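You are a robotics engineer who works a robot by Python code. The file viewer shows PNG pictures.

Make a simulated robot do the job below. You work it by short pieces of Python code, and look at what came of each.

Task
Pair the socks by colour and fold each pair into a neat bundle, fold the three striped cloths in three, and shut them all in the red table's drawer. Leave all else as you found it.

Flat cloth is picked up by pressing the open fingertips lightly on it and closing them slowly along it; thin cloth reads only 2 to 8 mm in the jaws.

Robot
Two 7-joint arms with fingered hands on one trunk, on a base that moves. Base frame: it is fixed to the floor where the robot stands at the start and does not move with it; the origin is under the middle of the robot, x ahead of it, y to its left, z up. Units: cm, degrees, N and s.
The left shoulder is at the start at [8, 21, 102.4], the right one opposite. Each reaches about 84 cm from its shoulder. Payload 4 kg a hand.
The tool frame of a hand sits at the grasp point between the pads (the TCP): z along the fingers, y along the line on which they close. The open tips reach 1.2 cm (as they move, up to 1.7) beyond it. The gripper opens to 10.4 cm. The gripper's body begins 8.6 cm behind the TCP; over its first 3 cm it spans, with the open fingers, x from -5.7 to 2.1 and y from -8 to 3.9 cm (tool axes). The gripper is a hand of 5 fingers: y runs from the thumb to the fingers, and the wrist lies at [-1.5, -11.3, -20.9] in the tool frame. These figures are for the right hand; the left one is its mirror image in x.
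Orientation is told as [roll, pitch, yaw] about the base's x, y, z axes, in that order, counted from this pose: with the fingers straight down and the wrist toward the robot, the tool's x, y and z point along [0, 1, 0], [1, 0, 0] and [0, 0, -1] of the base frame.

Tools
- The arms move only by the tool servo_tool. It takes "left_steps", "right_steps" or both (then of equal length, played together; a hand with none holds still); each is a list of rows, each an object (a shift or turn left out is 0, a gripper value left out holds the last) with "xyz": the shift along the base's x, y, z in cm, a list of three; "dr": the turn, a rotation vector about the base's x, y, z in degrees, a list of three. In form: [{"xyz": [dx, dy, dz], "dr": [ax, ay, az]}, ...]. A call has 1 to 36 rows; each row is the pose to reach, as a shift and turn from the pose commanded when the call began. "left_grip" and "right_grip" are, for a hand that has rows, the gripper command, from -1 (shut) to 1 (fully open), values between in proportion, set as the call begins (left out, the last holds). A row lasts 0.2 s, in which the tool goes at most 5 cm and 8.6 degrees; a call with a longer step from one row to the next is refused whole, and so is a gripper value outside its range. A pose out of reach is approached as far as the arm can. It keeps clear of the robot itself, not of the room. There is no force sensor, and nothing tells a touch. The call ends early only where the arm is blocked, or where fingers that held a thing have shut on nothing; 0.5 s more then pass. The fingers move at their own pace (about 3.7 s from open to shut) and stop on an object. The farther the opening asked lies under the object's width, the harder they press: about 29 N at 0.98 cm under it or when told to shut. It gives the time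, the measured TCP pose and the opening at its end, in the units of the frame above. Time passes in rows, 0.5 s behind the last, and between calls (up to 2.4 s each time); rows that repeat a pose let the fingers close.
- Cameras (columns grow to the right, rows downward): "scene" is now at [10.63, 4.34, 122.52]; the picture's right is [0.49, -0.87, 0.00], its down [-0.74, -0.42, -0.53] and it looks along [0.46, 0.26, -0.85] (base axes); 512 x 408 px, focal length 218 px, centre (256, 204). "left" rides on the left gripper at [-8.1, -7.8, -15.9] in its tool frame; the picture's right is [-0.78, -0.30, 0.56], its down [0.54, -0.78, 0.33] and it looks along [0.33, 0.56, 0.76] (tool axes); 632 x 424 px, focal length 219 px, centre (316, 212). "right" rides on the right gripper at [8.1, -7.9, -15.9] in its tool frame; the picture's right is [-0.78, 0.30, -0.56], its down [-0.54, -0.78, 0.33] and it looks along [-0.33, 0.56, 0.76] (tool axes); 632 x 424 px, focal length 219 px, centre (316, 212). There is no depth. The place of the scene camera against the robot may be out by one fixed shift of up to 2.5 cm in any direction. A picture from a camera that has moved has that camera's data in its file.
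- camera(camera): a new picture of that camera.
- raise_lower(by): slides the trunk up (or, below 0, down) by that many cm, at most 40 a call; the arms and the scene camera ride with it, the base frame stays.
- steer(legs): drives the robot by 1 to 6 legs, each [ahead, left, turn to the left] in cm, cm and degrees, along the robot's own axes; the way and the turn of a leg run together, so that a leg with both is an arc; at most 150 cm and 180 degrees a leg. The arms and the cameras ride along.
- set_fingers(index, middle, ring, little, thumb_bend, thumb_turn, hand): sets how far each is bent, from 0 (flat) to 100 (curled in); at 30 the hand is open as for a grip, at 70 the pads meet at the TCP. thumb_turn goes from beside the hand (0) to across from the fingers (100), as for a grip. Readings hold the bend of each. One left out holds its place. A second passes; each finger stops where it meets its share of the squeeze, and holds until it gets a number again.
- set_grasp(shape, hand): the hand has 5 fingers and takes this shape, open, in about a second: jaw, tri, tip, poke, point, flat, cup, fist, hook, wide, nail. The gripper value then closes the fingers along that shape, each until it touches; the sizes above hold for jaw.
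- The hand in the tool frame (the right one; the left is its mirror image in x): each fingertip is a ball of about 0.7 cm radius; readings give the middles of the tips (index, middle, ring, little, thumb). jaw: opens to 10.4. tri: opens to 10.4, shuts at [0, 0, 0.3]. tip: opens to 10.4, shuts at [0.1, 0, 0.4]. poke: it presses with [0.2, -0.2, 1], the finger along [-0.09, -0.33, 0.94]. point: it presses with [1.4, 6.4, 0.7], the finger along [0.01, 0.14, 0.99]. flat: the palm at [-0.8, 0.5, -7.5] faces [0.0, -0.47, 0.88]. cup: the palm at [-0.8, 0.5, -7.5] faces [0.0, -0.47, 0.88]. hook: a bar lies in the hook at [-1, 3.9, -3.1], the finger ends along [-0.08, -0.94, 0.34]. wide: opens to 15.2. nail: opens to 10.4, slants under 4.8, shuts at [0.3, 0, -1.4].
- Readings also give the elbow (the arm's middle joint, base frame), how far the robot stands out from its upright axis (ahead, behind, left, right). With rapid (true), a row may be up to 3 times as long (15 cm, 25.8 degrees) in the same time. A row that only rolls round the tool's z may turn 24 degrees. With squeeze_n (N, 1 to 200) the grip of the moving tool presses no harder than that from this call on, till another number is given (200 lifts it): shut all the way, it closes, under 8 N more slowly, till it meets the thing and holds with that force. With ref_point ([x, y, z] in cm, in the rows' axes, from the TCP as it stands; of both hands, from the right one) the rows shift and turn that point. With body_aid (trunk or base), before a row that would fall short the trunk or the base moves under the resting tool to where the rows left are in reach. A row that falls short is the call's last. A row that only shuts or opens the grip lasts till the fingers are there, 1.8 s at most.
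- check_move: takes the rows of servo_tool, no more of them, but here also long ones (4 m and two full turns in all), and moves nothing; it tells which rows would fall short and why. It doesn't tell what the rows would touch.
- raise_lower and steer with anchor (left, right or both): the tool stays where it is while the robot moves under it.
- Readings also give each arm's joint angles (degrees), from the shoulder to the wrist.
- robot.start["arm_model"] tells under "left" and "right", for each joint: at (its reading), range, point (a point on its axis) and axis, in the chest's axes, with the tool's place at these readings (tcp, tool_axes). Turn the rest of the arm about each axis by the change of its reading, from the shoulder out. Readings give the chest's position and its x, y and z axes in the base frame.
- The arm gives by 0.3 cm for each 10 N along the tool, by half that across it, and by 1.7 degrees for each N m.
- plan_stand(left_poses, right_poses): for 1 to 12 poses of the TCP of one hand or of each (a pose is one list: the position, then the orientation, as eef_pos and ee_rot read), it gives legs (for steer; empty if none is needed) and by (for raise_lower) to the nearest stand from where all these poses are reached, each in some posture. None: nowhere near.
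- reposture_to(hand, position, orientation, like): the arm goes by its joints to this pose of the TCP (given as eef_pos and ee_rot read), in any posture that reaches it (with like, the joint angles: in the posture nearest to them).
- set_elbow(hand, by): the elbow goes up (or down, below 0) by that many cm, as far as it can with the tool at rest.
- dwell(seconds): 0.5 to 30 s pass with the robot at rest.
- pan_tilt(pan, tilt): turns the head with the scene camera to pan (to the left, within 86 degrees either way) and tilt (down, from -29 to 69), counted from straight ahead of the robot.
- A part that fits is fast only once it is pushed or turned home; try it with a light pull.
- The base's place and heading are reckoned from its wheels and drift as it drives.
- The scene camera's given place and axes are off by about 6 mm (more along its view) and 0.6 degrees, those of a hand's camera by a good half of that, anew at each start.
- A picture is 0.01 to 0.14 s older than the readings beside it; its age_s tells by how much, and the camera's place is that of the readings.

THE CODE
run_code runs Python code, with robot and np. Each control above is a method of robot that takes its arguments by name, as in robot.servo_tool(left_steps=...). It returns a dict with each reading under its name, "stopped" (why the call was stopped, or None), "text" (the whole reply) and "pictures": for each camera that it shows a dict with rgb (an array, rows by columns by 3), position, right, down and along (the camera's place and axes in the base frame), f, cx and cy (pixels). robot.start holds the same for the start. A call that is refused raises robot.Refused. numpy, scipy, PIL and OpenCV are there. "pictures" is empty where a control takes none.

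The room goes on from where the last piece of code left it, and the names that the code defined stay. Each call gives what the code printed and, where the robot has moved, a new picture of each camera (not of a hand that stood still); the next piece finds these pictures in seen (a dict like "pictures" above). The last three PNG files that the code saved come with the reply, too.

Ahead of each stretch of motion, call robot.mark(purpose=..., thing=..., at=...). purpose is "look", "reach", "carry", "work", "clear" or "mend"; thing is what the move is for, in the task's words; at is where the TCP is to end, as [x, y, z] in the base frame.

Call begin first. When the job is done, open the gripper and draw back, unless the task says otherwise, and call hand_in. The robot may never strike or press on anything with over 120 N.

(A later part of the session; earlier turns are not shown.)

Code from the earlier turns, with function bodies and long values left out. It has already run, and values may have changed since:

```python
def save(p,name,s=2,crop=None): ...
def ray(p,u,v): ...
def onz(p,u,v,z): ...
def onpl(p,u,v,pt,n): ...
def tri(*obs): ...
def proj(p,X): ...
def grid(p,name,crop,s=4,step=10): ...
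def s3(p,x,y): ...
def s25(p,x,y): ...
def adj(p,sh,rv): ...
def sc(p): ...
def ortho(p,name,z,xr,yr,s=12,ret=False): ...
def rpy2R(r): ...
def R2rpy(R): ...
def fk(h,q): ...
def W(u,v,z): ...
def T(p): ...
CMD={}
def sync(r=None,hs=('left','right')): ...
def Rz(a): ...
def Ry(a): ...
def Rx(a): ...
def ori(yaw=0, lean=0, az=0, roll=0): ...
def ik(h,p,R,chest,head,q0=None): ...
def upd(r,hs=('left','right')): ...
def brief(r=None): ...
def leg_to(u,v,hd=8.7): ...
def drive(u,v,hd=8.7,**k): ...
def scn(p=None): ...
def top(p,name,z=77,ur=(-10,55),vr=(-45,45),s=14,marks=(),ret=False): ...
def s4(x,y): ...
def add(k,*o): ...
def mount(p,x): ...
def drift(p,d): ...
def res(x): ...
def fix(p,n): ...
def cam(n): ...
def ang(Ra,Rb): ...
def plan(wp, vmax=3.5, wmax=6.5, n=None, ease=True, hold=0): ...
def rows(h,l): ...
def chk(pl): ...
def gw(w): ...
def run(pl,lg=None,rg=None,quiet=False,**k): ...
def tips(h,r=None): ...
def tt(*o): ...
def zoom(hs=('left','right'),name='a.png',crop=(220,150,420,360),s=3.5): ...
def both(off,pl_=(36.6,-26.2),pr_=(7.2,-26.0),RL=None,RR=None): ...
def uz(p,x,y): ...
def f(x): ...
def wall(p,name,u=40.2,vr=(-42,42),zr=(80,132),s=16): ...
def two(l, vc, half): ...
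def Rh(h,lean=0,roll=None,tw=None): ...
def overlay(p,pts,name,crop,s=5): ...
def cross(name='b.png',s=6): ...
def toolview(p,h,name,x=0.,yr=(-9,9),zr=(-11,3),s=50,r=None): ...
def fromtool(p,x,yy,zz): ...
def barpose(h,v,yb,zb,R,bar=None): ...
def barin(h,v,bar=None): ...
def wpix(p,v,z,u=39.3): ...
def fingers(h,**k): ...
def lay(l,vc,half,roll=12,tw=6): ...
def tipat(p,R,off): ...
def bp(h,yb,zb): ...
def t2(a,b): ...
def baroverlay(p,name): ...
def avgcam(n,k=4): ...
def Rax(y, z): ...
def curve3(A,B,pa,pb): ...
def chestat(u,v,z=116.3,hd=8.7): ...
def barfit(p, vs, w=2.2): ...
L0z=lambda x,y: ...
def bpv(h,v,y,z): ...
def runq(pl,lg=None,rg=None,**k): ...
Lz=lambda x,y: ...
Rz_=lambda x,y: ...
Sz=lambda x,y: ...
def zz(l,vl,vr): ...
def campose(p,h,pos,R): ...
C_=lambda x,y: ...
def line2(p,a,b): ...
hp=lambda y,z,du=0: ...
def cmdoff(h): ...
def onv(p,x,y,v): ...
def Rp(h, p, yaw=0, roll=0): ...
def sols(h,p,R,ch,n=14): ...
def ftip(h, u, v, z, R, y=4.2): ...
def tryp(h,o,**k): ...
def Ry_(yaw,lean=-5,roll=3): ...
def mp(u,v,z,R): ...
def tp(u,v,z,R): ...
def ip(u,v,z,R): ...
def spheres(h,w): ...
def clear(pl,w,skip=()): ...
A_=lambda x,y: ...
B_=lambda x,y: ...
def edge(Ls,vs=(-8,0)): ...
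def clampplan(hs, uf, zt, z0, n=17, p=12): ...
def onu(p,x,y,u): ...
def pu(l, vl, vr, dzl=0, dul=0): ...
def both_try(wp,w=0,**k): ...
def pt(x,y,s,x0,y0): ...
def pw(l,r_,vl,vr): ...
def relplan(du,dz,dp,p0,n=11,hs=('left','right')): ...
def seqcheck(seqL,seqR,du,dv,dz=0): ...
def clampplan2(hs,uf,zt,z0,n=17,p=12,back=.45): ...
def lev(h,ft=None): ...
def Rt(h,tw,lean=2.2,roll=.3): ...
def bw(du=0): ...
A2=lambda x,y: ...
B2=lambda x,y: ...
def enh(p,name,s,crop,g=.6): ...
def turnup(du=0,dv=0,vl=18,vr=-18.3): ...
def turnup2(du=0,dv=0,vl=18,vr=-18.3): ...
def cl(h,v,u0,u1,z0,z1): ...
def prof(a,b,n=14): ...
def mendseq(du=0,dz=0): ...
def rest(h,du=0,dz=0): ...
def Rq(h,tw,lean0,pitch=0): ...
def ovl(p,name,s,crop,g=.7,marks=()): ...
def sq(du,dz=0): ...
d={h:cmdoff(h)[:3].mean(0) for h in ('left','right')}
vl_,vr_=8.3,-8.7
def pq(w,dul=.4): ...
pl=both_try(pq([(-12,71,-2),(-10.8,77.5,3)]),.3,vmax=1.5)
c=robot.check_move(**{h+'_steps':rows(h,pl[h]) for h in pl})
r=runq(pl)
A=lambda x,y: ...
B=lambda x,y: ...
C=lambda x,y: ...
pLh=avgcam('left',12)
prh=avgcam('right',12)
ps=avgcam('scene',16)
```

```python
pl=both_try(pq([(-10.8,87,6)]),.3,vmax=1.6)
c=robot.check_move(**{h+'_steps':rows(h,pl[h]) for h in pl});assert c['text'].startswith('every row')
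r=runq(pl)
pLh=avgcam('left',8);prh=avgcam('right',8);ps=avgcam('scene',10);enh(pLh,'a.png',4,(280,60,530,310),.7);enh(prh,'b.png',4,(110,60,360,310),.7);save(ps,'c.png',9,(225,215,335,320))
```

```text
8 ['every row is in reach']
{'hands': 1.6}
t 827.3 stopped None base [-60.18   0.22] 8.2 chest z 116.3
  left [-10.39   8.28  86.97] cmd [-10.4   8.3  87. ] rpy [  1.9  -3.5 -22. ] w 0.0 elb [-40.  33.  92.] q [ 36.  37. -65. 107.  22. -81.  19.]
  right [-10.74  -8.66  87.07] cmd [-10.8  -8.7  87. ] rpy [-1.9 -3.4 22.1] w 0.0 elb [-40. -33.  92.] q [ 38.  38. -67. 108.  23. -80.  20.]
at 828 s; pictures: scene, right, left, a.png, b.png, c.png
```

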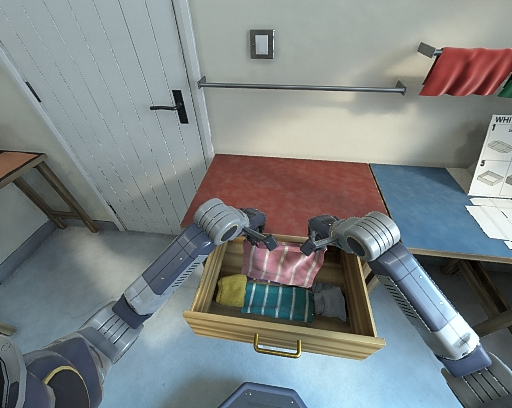

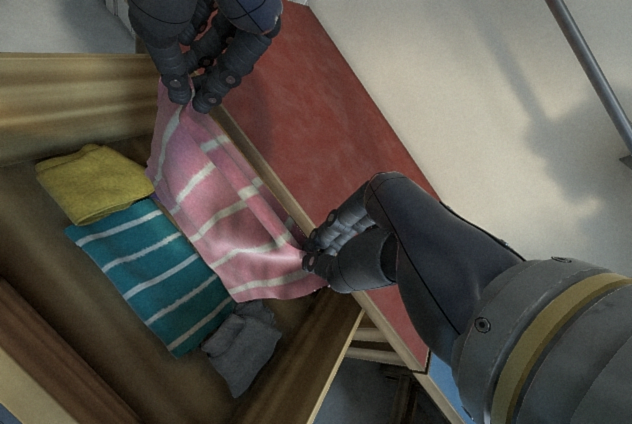

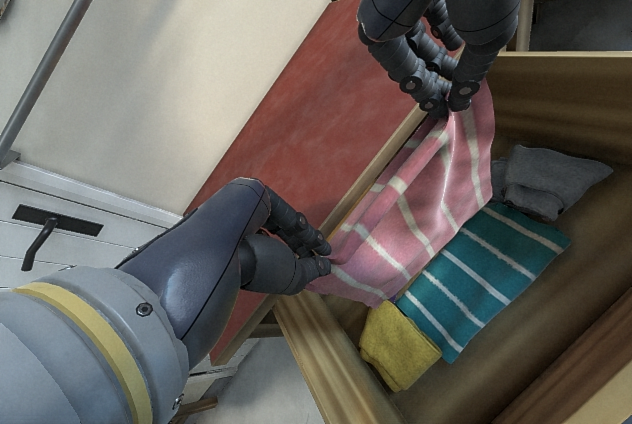

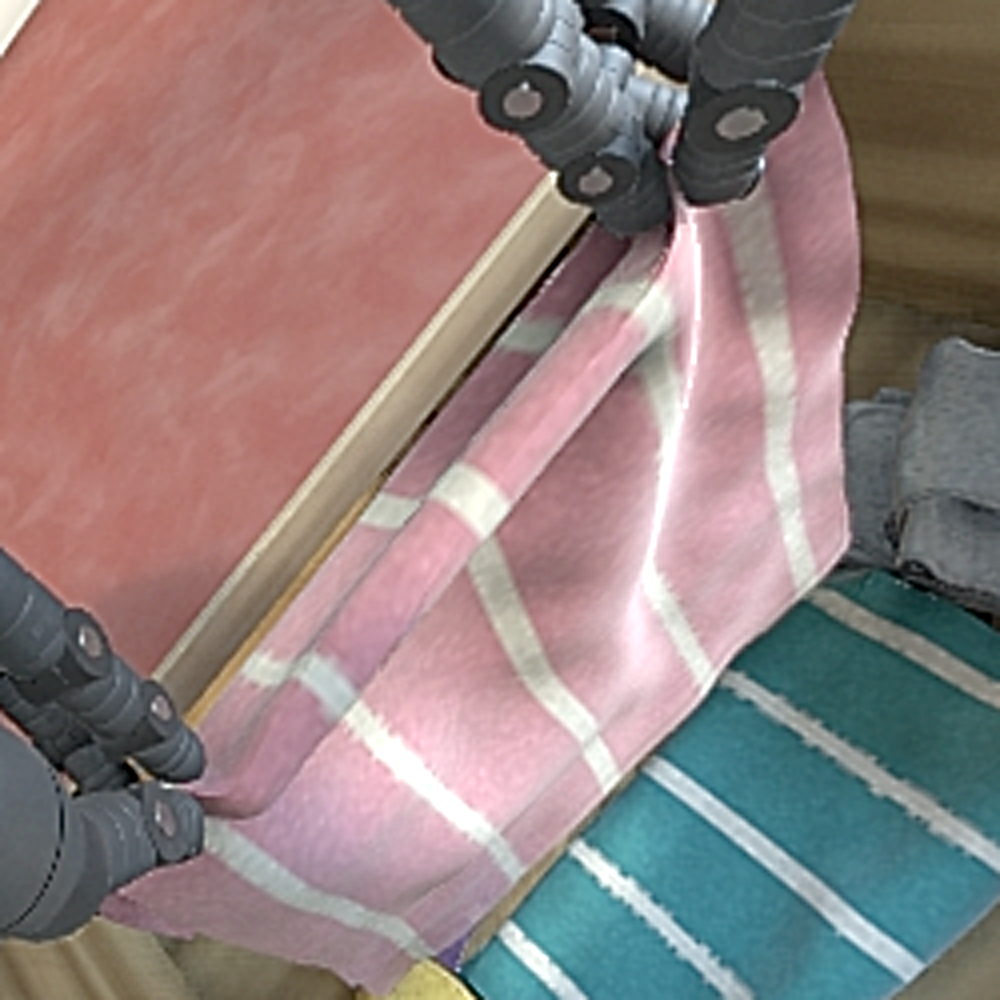

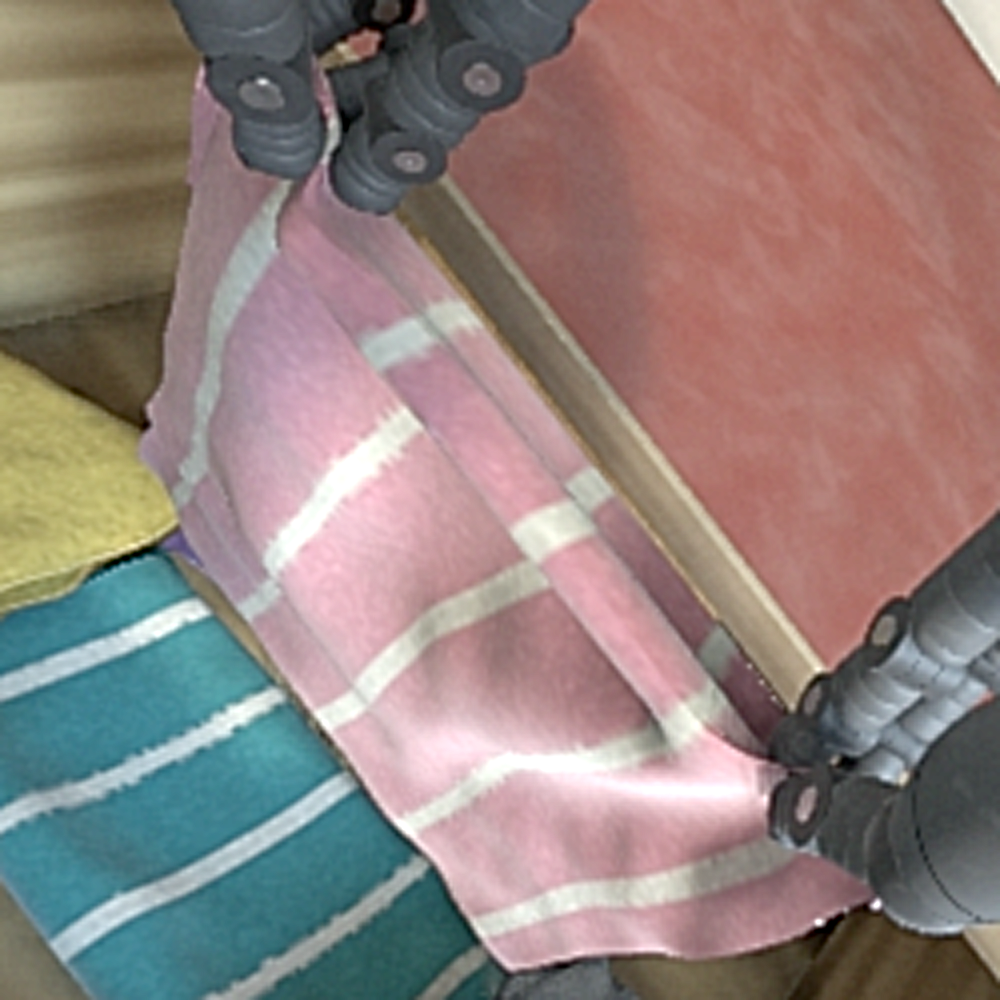

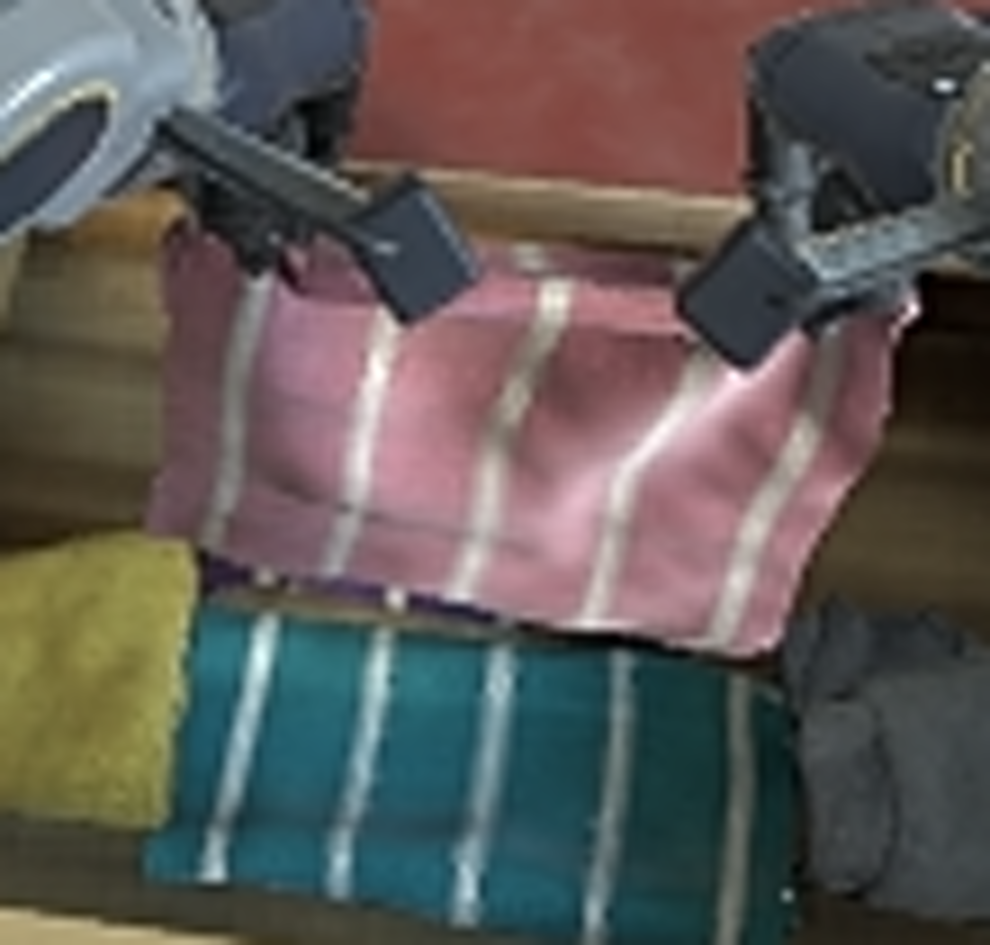

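```python
A=lambda x,y:(pLh,*pt(x,y,4,280,60));B=lambda x,y:(prh,*pt(x,y,4,110,60));C=lambda x,y:(ps,*pt(x,y,9,225,215))
for nm,a,b,c in [('left corner',(380,995),(140,440),(145,528)),('s1',(425,955),(178,498),(212,548)),('s2',(518,872),(247,612),(337,575)),('s3',(608,787),(322,722),(462,598)),('s4',(708,685),(402,828),(595,622)),('s5',(805,592),(480,928),(718,645)),('right corner',(850,545),(508,968),(778,645)),('teal s3 far',(648,765),(345,782),(503,650)),('teal s3 near',(920,975),(55,948),(466,922)),('top s3',(465,497),(553,532),(553,295)),('back s3',(365,515),(608,480),(525,250))]:
    print(nm,tt(A(*a),B(*b))[0].round(1),tt(A(*a),C(*c))[0].round(1),tt(B(*b),C(*c))[0].round(1),tt(A(*a),B(*b),C(*c)))
print(tips('left').round(1),tips('right').round(1))
enh(pLh,'a.png',9,(350,180,500,320),.8);enh(prh,'b.png',9,(135,155,260,310),.8)
```

```text
left corner [-9.9 13.7 64.8] [-9.5 14.1 63.4] [-9.7 14.  64. ] (array([-9.72, 14.01, 63.96]), [0.06, 0.12, 0.11])
s1 [-10.1  11.3  64.4] [-9.8 11.4 63.1] [-10.2  11.2  64.1] (array([-10.09,  11.32,  63.93]), [0.1, 0.2, 0.3])
s2 [-10.8   6.2  64.5] [-10.3   6.2  62.8] [-11.    6.1  64.4] (array([-10.78,   6.15,  64.05]), [0.13, 0.13, 0.24])
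s3 [-10.9   1.3  63. ] [-10.7   1.1  62.7] [-11.4   1.   64.4] (array([-11.05,   1.16,  63.55]), [0.17, 0.09, 0.21])
s4 [-11.5  -4.   64.2] [-11.   -4.4  62.6] [-11.6  -4.2  64. ] (array([-11.36,  -4.19,  63.52]), [0.1, 0.15, 0.16])
s5 [-11.5  -9.3  62.9] [-11.6  -9.2  63.1] [-11.4  -9.2  62.8] (array([-11.53,  -9.22,  62.99]), [0.03, 0.04, 0.03])
right corner [-12.1 -10.9  64.7] [-11.9 -11.3  64.1] [-12.2 -11.1  64.8] (array([-12.01, -11.1 ,  64.4 ]), [0.06, 0.12, 0.18])
teal s3 far [-10.1  -0.9  57.6] [-9.5 -1.1 55.9] [-10.5  -1.   58.3] (array([-10.08,  -0.93,  57.32]), [0.21, 0.19, 0.13])
teal s3 near [-21.3   0.1  59.3] [-21.3  -0.1  58.1] [-21.4   0.   58.4] (array([-21.36,   0.  ,  58.34]), [0.02, 0.14, 0.14])
top s3 [-11.4  -0.8  85.6] [-11.1  -0.9  85.2] [-11.6  -0.8  85.8] (array([-11.41,  -0.8 ,  85.56]), [0.09, 0.05, 0.05])
back s3 [-7.3  0.2 82.7] [-6.6 -0.1 81.3] [-8.2 -0.  83.7] (array([-7.59,  0.1 , 82.88]), [0.12, 0.2, 0.27])
[[-10.2   7.5  86.5]
 [ -9.5   9.2  86.5]
 [ -9.3  10.9  86.9]
 [ -8.7  12.2  88.3]
 [-11.2   8.6  86.6]] [[-10.7  -7.9  86.7]
 [-10.1  -9.6  86.6]
 [ -9.7 -11.1  87.2]
 [ -9.  -12.5  88.4]
 [-11.6  -8.9  86.7]]
at 828 s; pictures: a.png, b.png
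```

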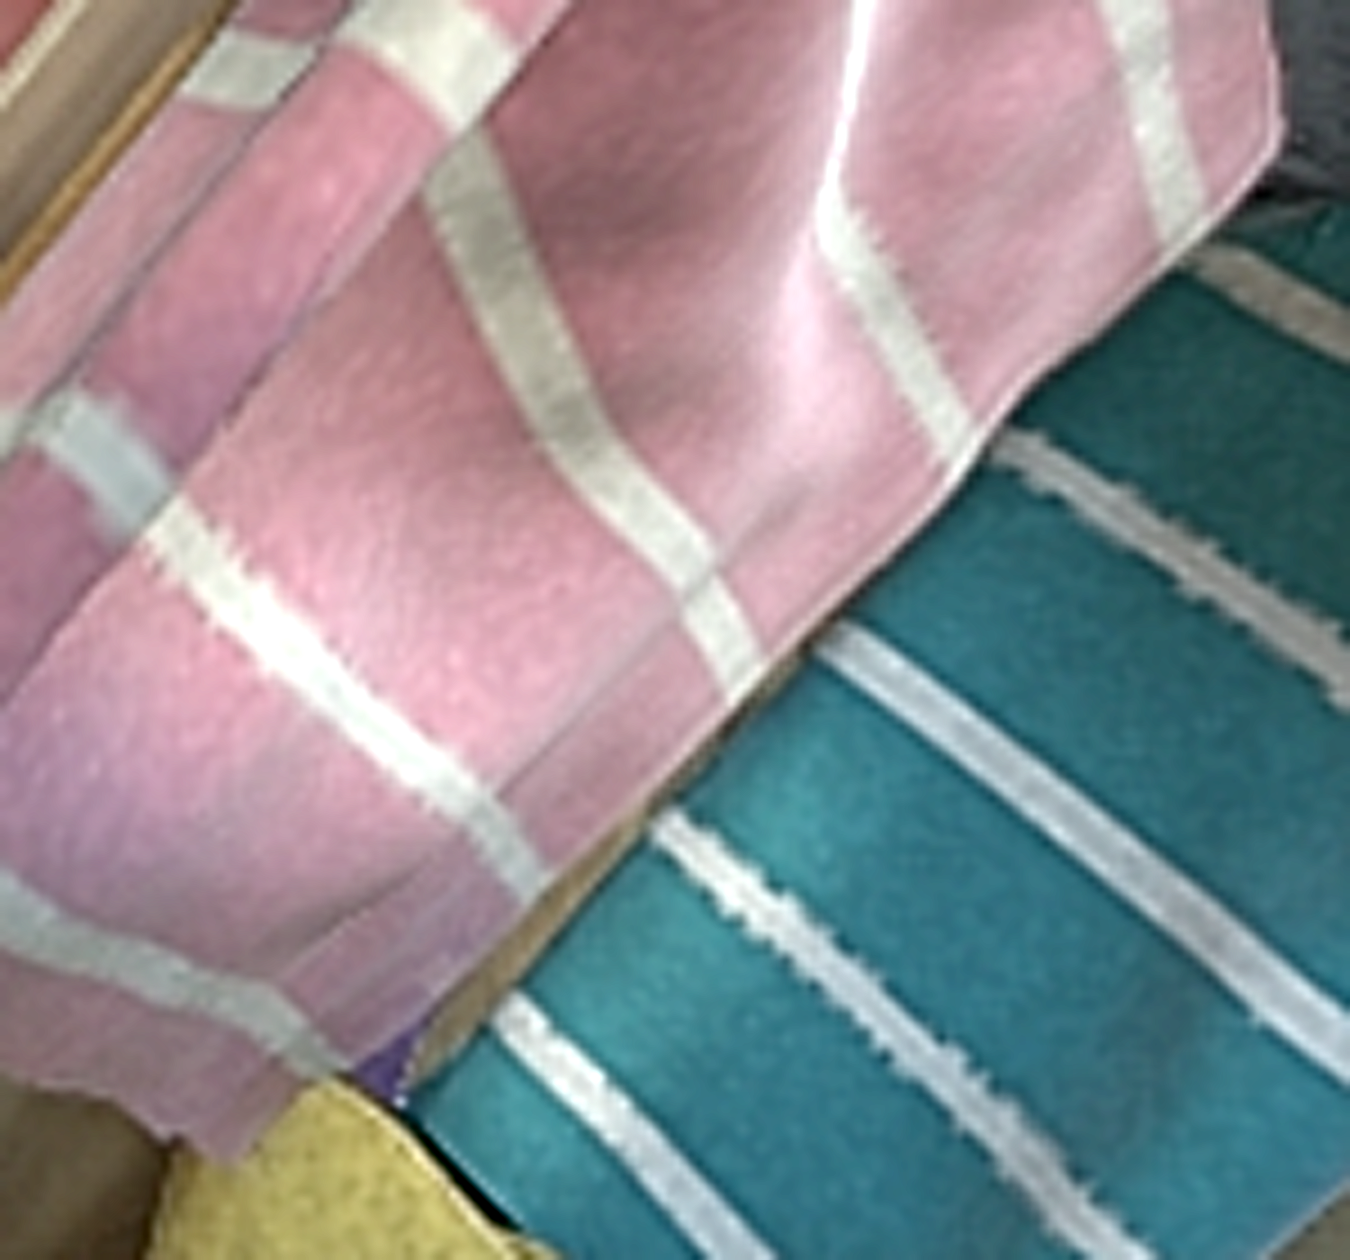

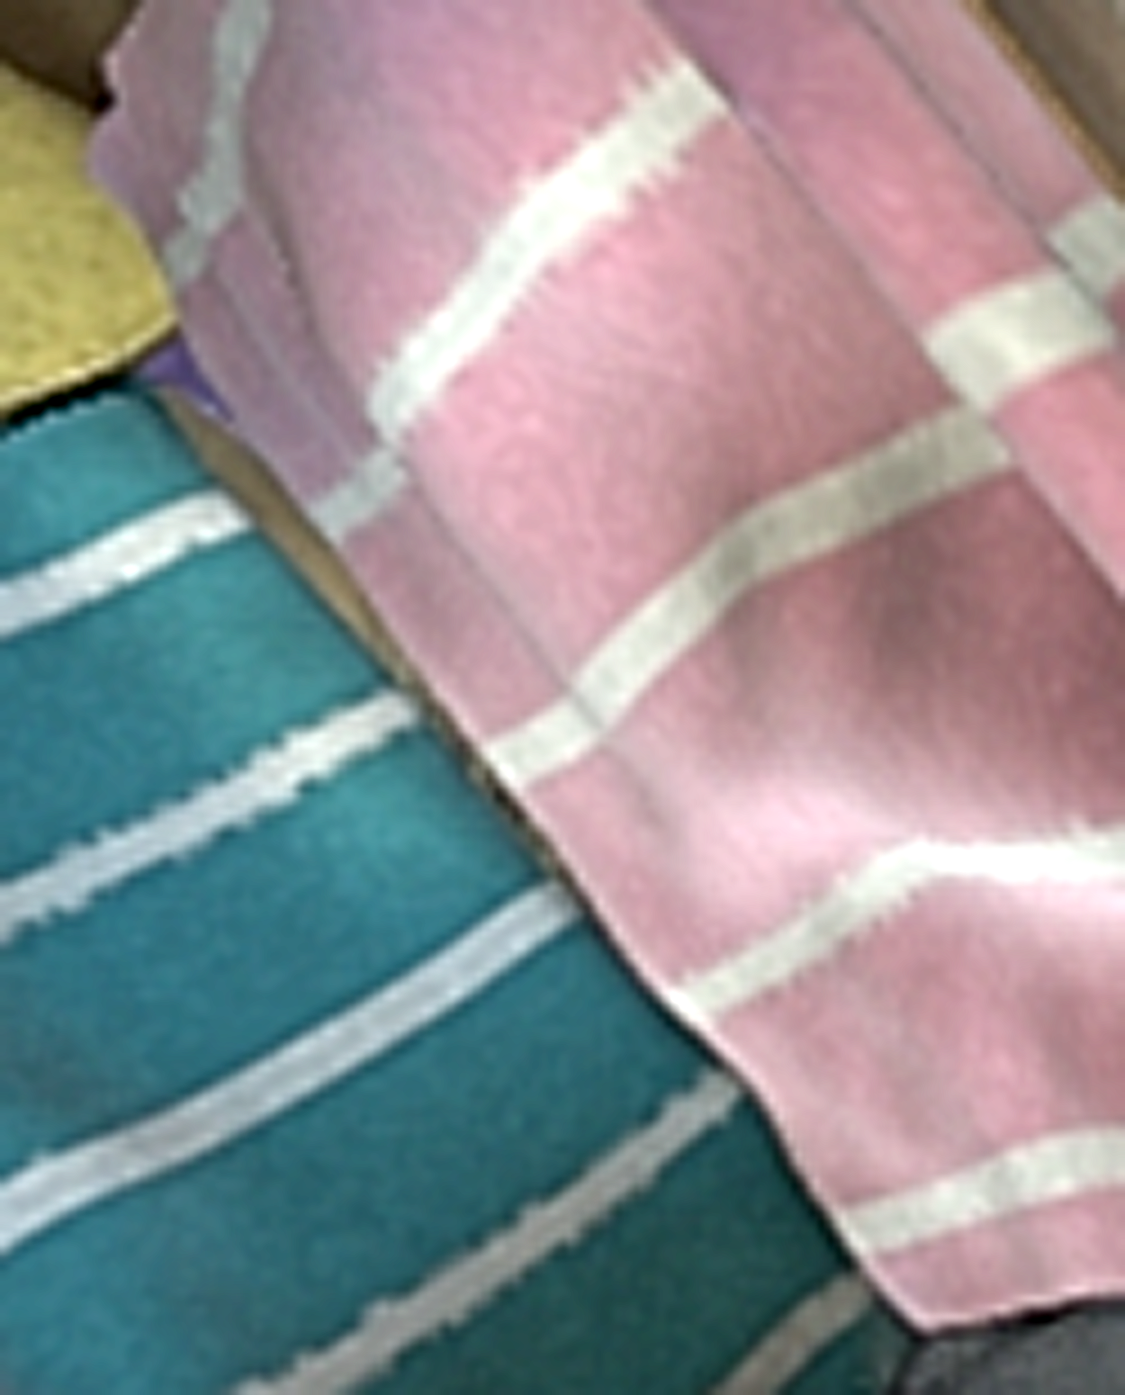

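```python
def pz(w,dul=.1): return {'left':[((u+dul,vl_+dv,z),Rq('left',22,-2,p)) for u,dv,z,p in w],'right':[((u,vr_+dv,z),Rq('right',22,-2,p)) for u,dv,z,p in w]}
W1=[(-19.5,-1.3,86.8,4),(-22,-1.6,83.3,3)]
W2=[(-21,-1.6,81.5,3),(-18.8,-1.5,80.0,3),(-9.2,-.8,70.4,5)]
W3=[(-13.6,-.7,69.5,2),(-13.6,-.4,66,-2),(-18.3,-.2,60.9,-11)]
sv=dict(CMD);PP=[]
for w in (W1,W2,W3):
    q=plan(pz(w),vmax=1.4,wmax=4);clear(q,.3);PP.append(q)
    for h in q: CMD[h]=q[h][-1]
CMD.update(sv);print([len(q['left']) for q in PP])
c=robot.check_move(**{h+'_steps':rows(h,(PP[0][h]+PP[1][h]+PP[2][h])[-36:]) for h in ('left','right')});print(c['text'][:300])
```

```text
{'hands': 1.6}
{('left', 'top'): (1.8, 'row', 15, 'sph', 17), ('right', 'top'): (1.9, 'row', 15, 'sph', 17), 'hands': 1.6}
{('left', 'top'): (2.5, 'row', 0, 'sph', 17), ('left', 'panel'): (1.2, 'row', 12, 'sph', 28), ('left', 'floor'): (1.3, 'row', 12, 'sph', 5), ('right', 'top'): (2.6, 'row', 0, 'sph', 17), ('right', 'panel'): (1.2, 'row', 12, 'sph', 28), ('right', 'floor'): (1.3, 'row', 12, 'sph', 5), 'hands': 1.6}
[12, 16, 13]
every row is in reach
left fingertips at the last pose, as now bent (base frame): [[26.1, 29.7, 60.4], [26.6, 31.4, 60.2], [26.6, 33.2, 60.6], [27.4, 34.6, 61.7], [25.0, 30.6, 60.7]]
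right fingertips at the last pose, as now bent (base frame): [[28.3, 14.3, 60.5], [29.1, 12.7, 60.3], [29.8, 11.3, 60
at 828 s; pictures: scene
```

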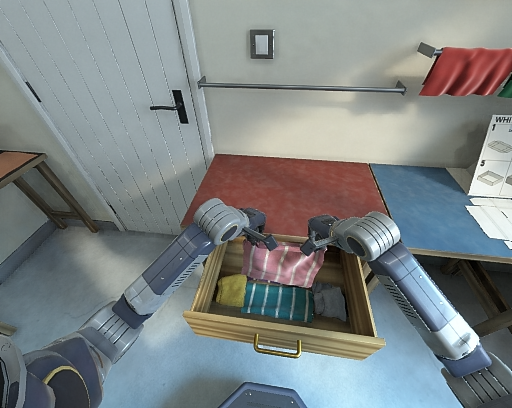

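```python
robot.mark(purpose="mend",thing="pink cloth",at=list(W(-22,vr_-1.6,83.3)))
c=robot.check_move(**{h+'_steps':rows(h,PP[0][h]) for h in ('left','right')});assert c['text'].startswith('every row')
r=run(PP[0])
pLh=avgcam('left',6);prh=avgcam('right',6);ps=avgcam('scene',8);enh(pLh,'a.png',4,(280,60,530,320),.7);enh(prh,'b.png',4,(110,60,360,320),.7);save(ps,'c.png',9,(215,235,345,340))
```

```text
t 831.2 stopped None base [-60.18   0.22] 8.2 chest z 116.3
  left [-21.84   6.6   83.34] cmd [-21.9   6.7  83.3] rpy [  0.8  -0.7 -21.9] w 0.0 elb [-51.  29.  87.] q [ 63.  14. -95. 123.   4. -85.  16.]
  right [-21.96 -10.33  83.3 ] cmd [-22.  -10.3  83.3] rpy [-0.9 -0.8 22. ] w 0.0 elb [-53. -31.  88.] q [  79.   18. -104.  125.   12.  -82.   11.]
at 833 s; pictures: scene, right, left, a.png, b.png, c.png
```

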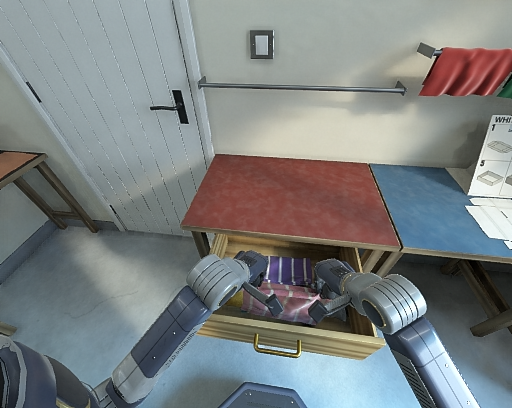

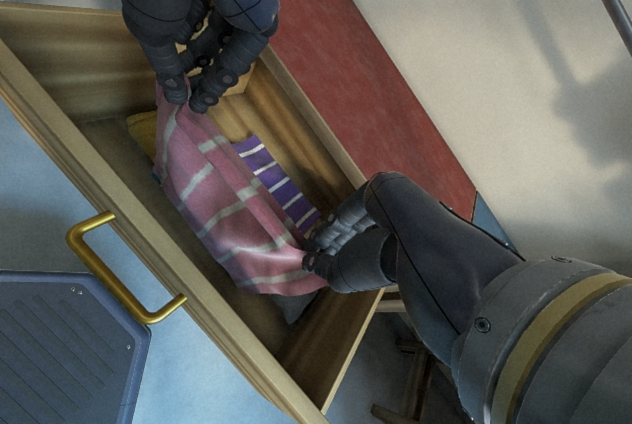

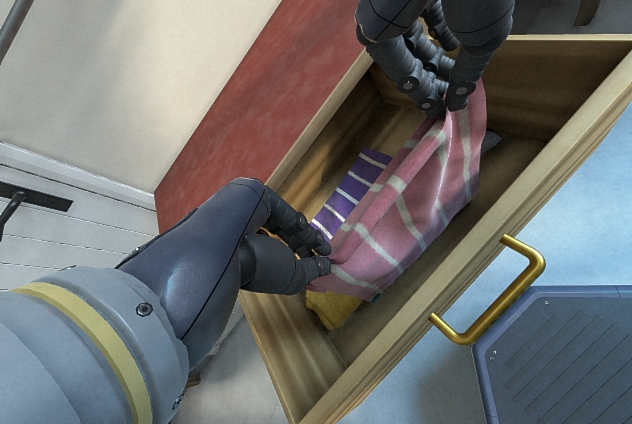

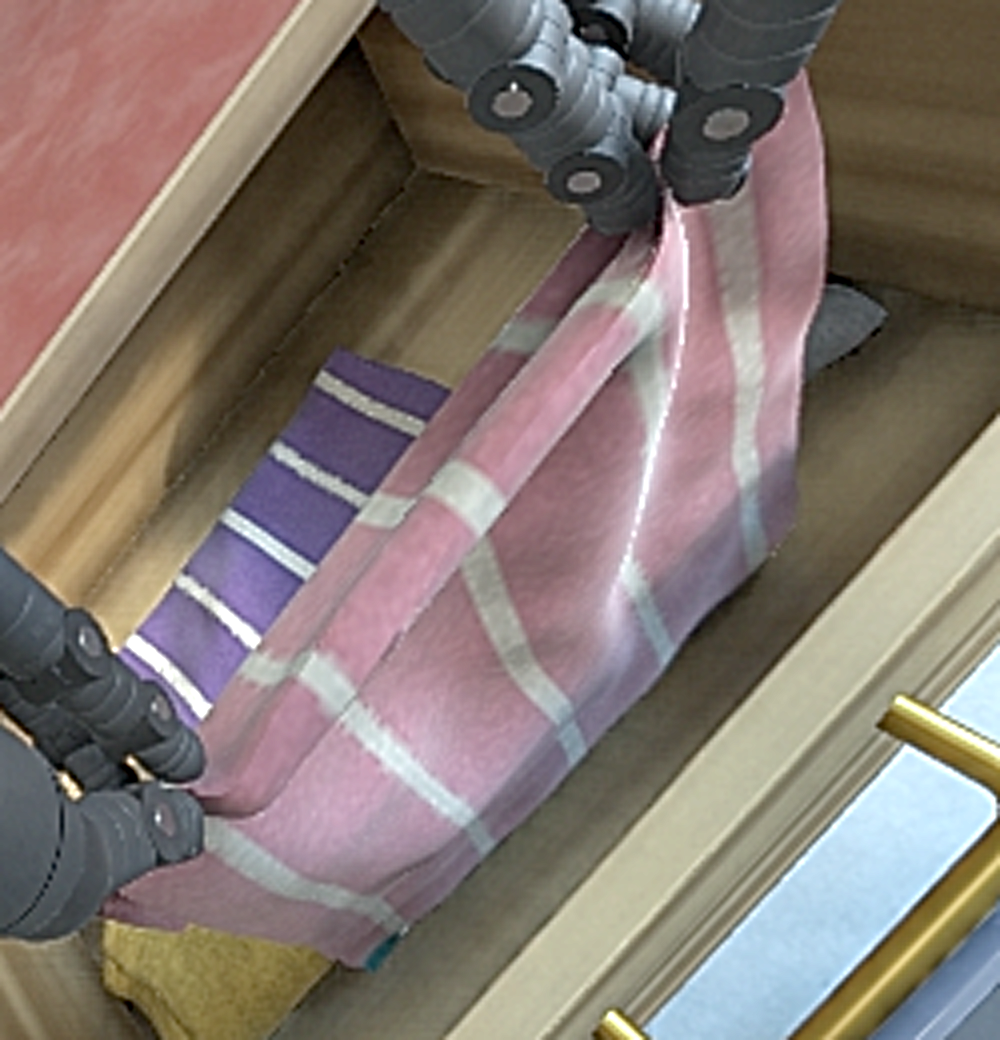

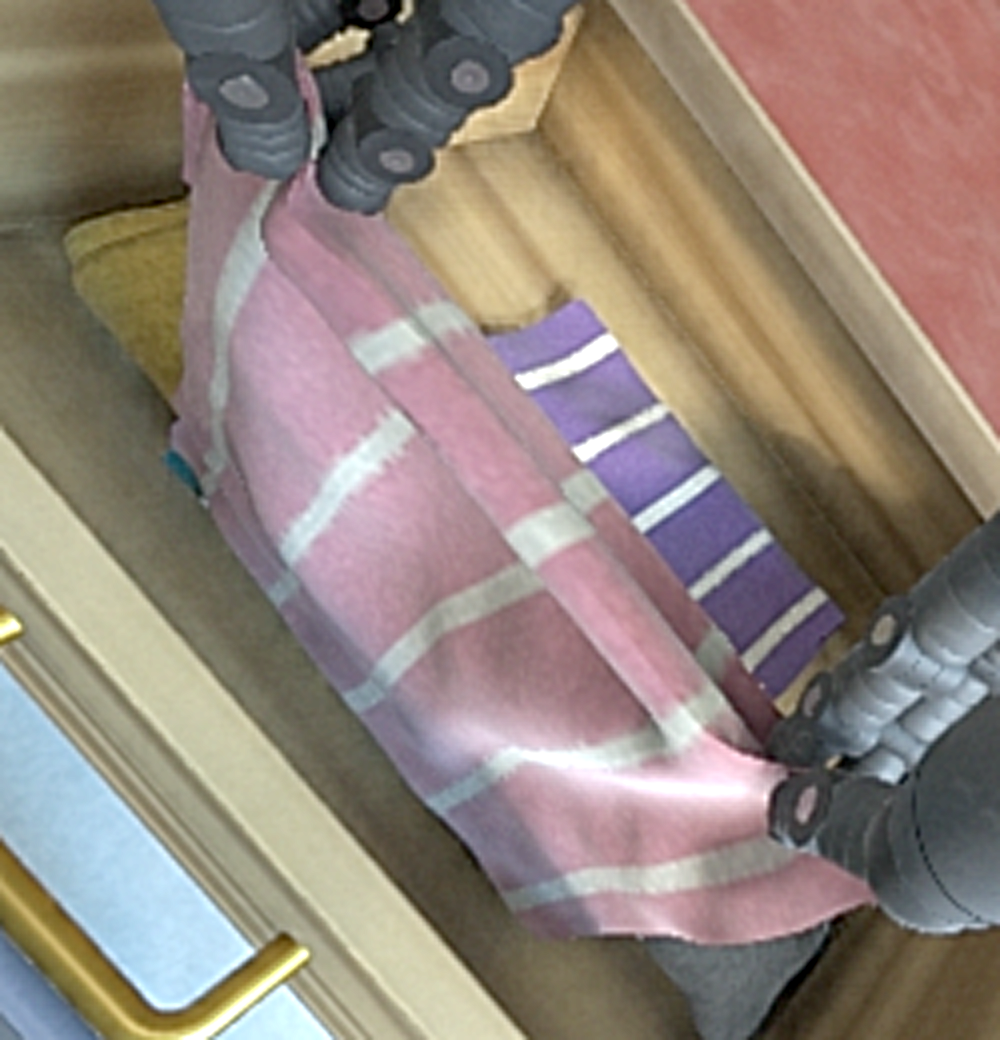

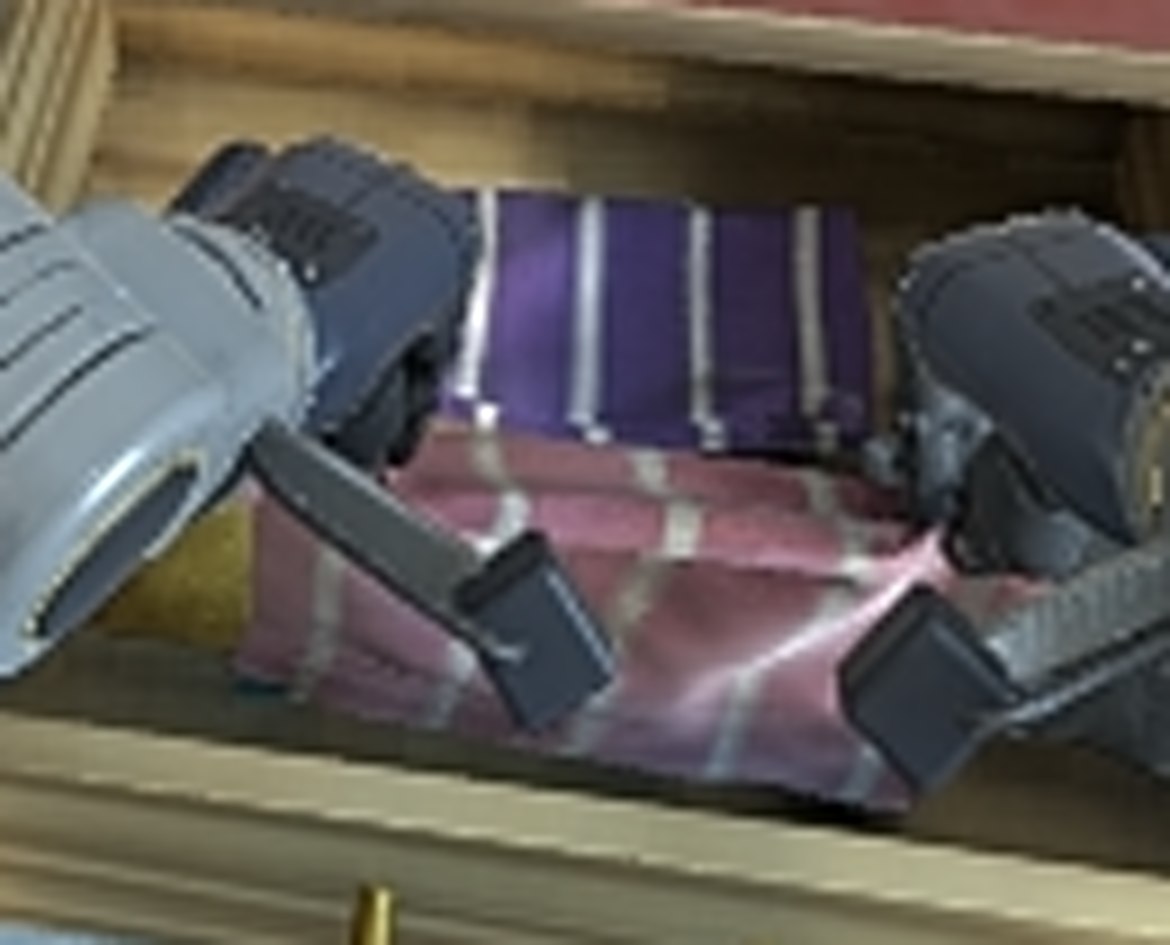

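```python
robot.mark(purpose="mend",thing="pink cloth",at=list(W(-9.2,vr_-.8,70.4)))
c=robot.check_move(**{h+'_steps':rows(h,PP[1][h]) for h in ('left','right')});assert c['text'].startswith('every row')
r=run(PP[1])
pLh=avgcam('left',6);prh=avgcam('right',6);ps=avgcam('scene',8);enh(pLh,'a.png',3,(280,60,610,400),.7);enh(prh,'b.png',3,(30,60,360,400),.7);top(ps,'c.png',59.4,(-26,4),(-22,22),22)
```

```text
t 836.3 stopped None base [-60.18   0.22] 8.2 chest z 116.26
  left [-9.07  7.44 70.42] cmd [-9.1  7.5 70.4] rpy [  1.5  -2.6 -22.1] w 0.0 elb [-44.  31.  89.] q [ 42.  25. -77.  85.  13. -52.  16.]
  right [-9.12 -9.5  70.38] cmd [-9.2 -9.5 70.4] rpy [-1.7 -2.6 22.3] w 0.0 elb [-46. -31.  89.] q [ 46.  24. -78.  85.  15. -52.  11.]
at 837 s; pictures: scene, right, left, a.png, b.png, c.png
```

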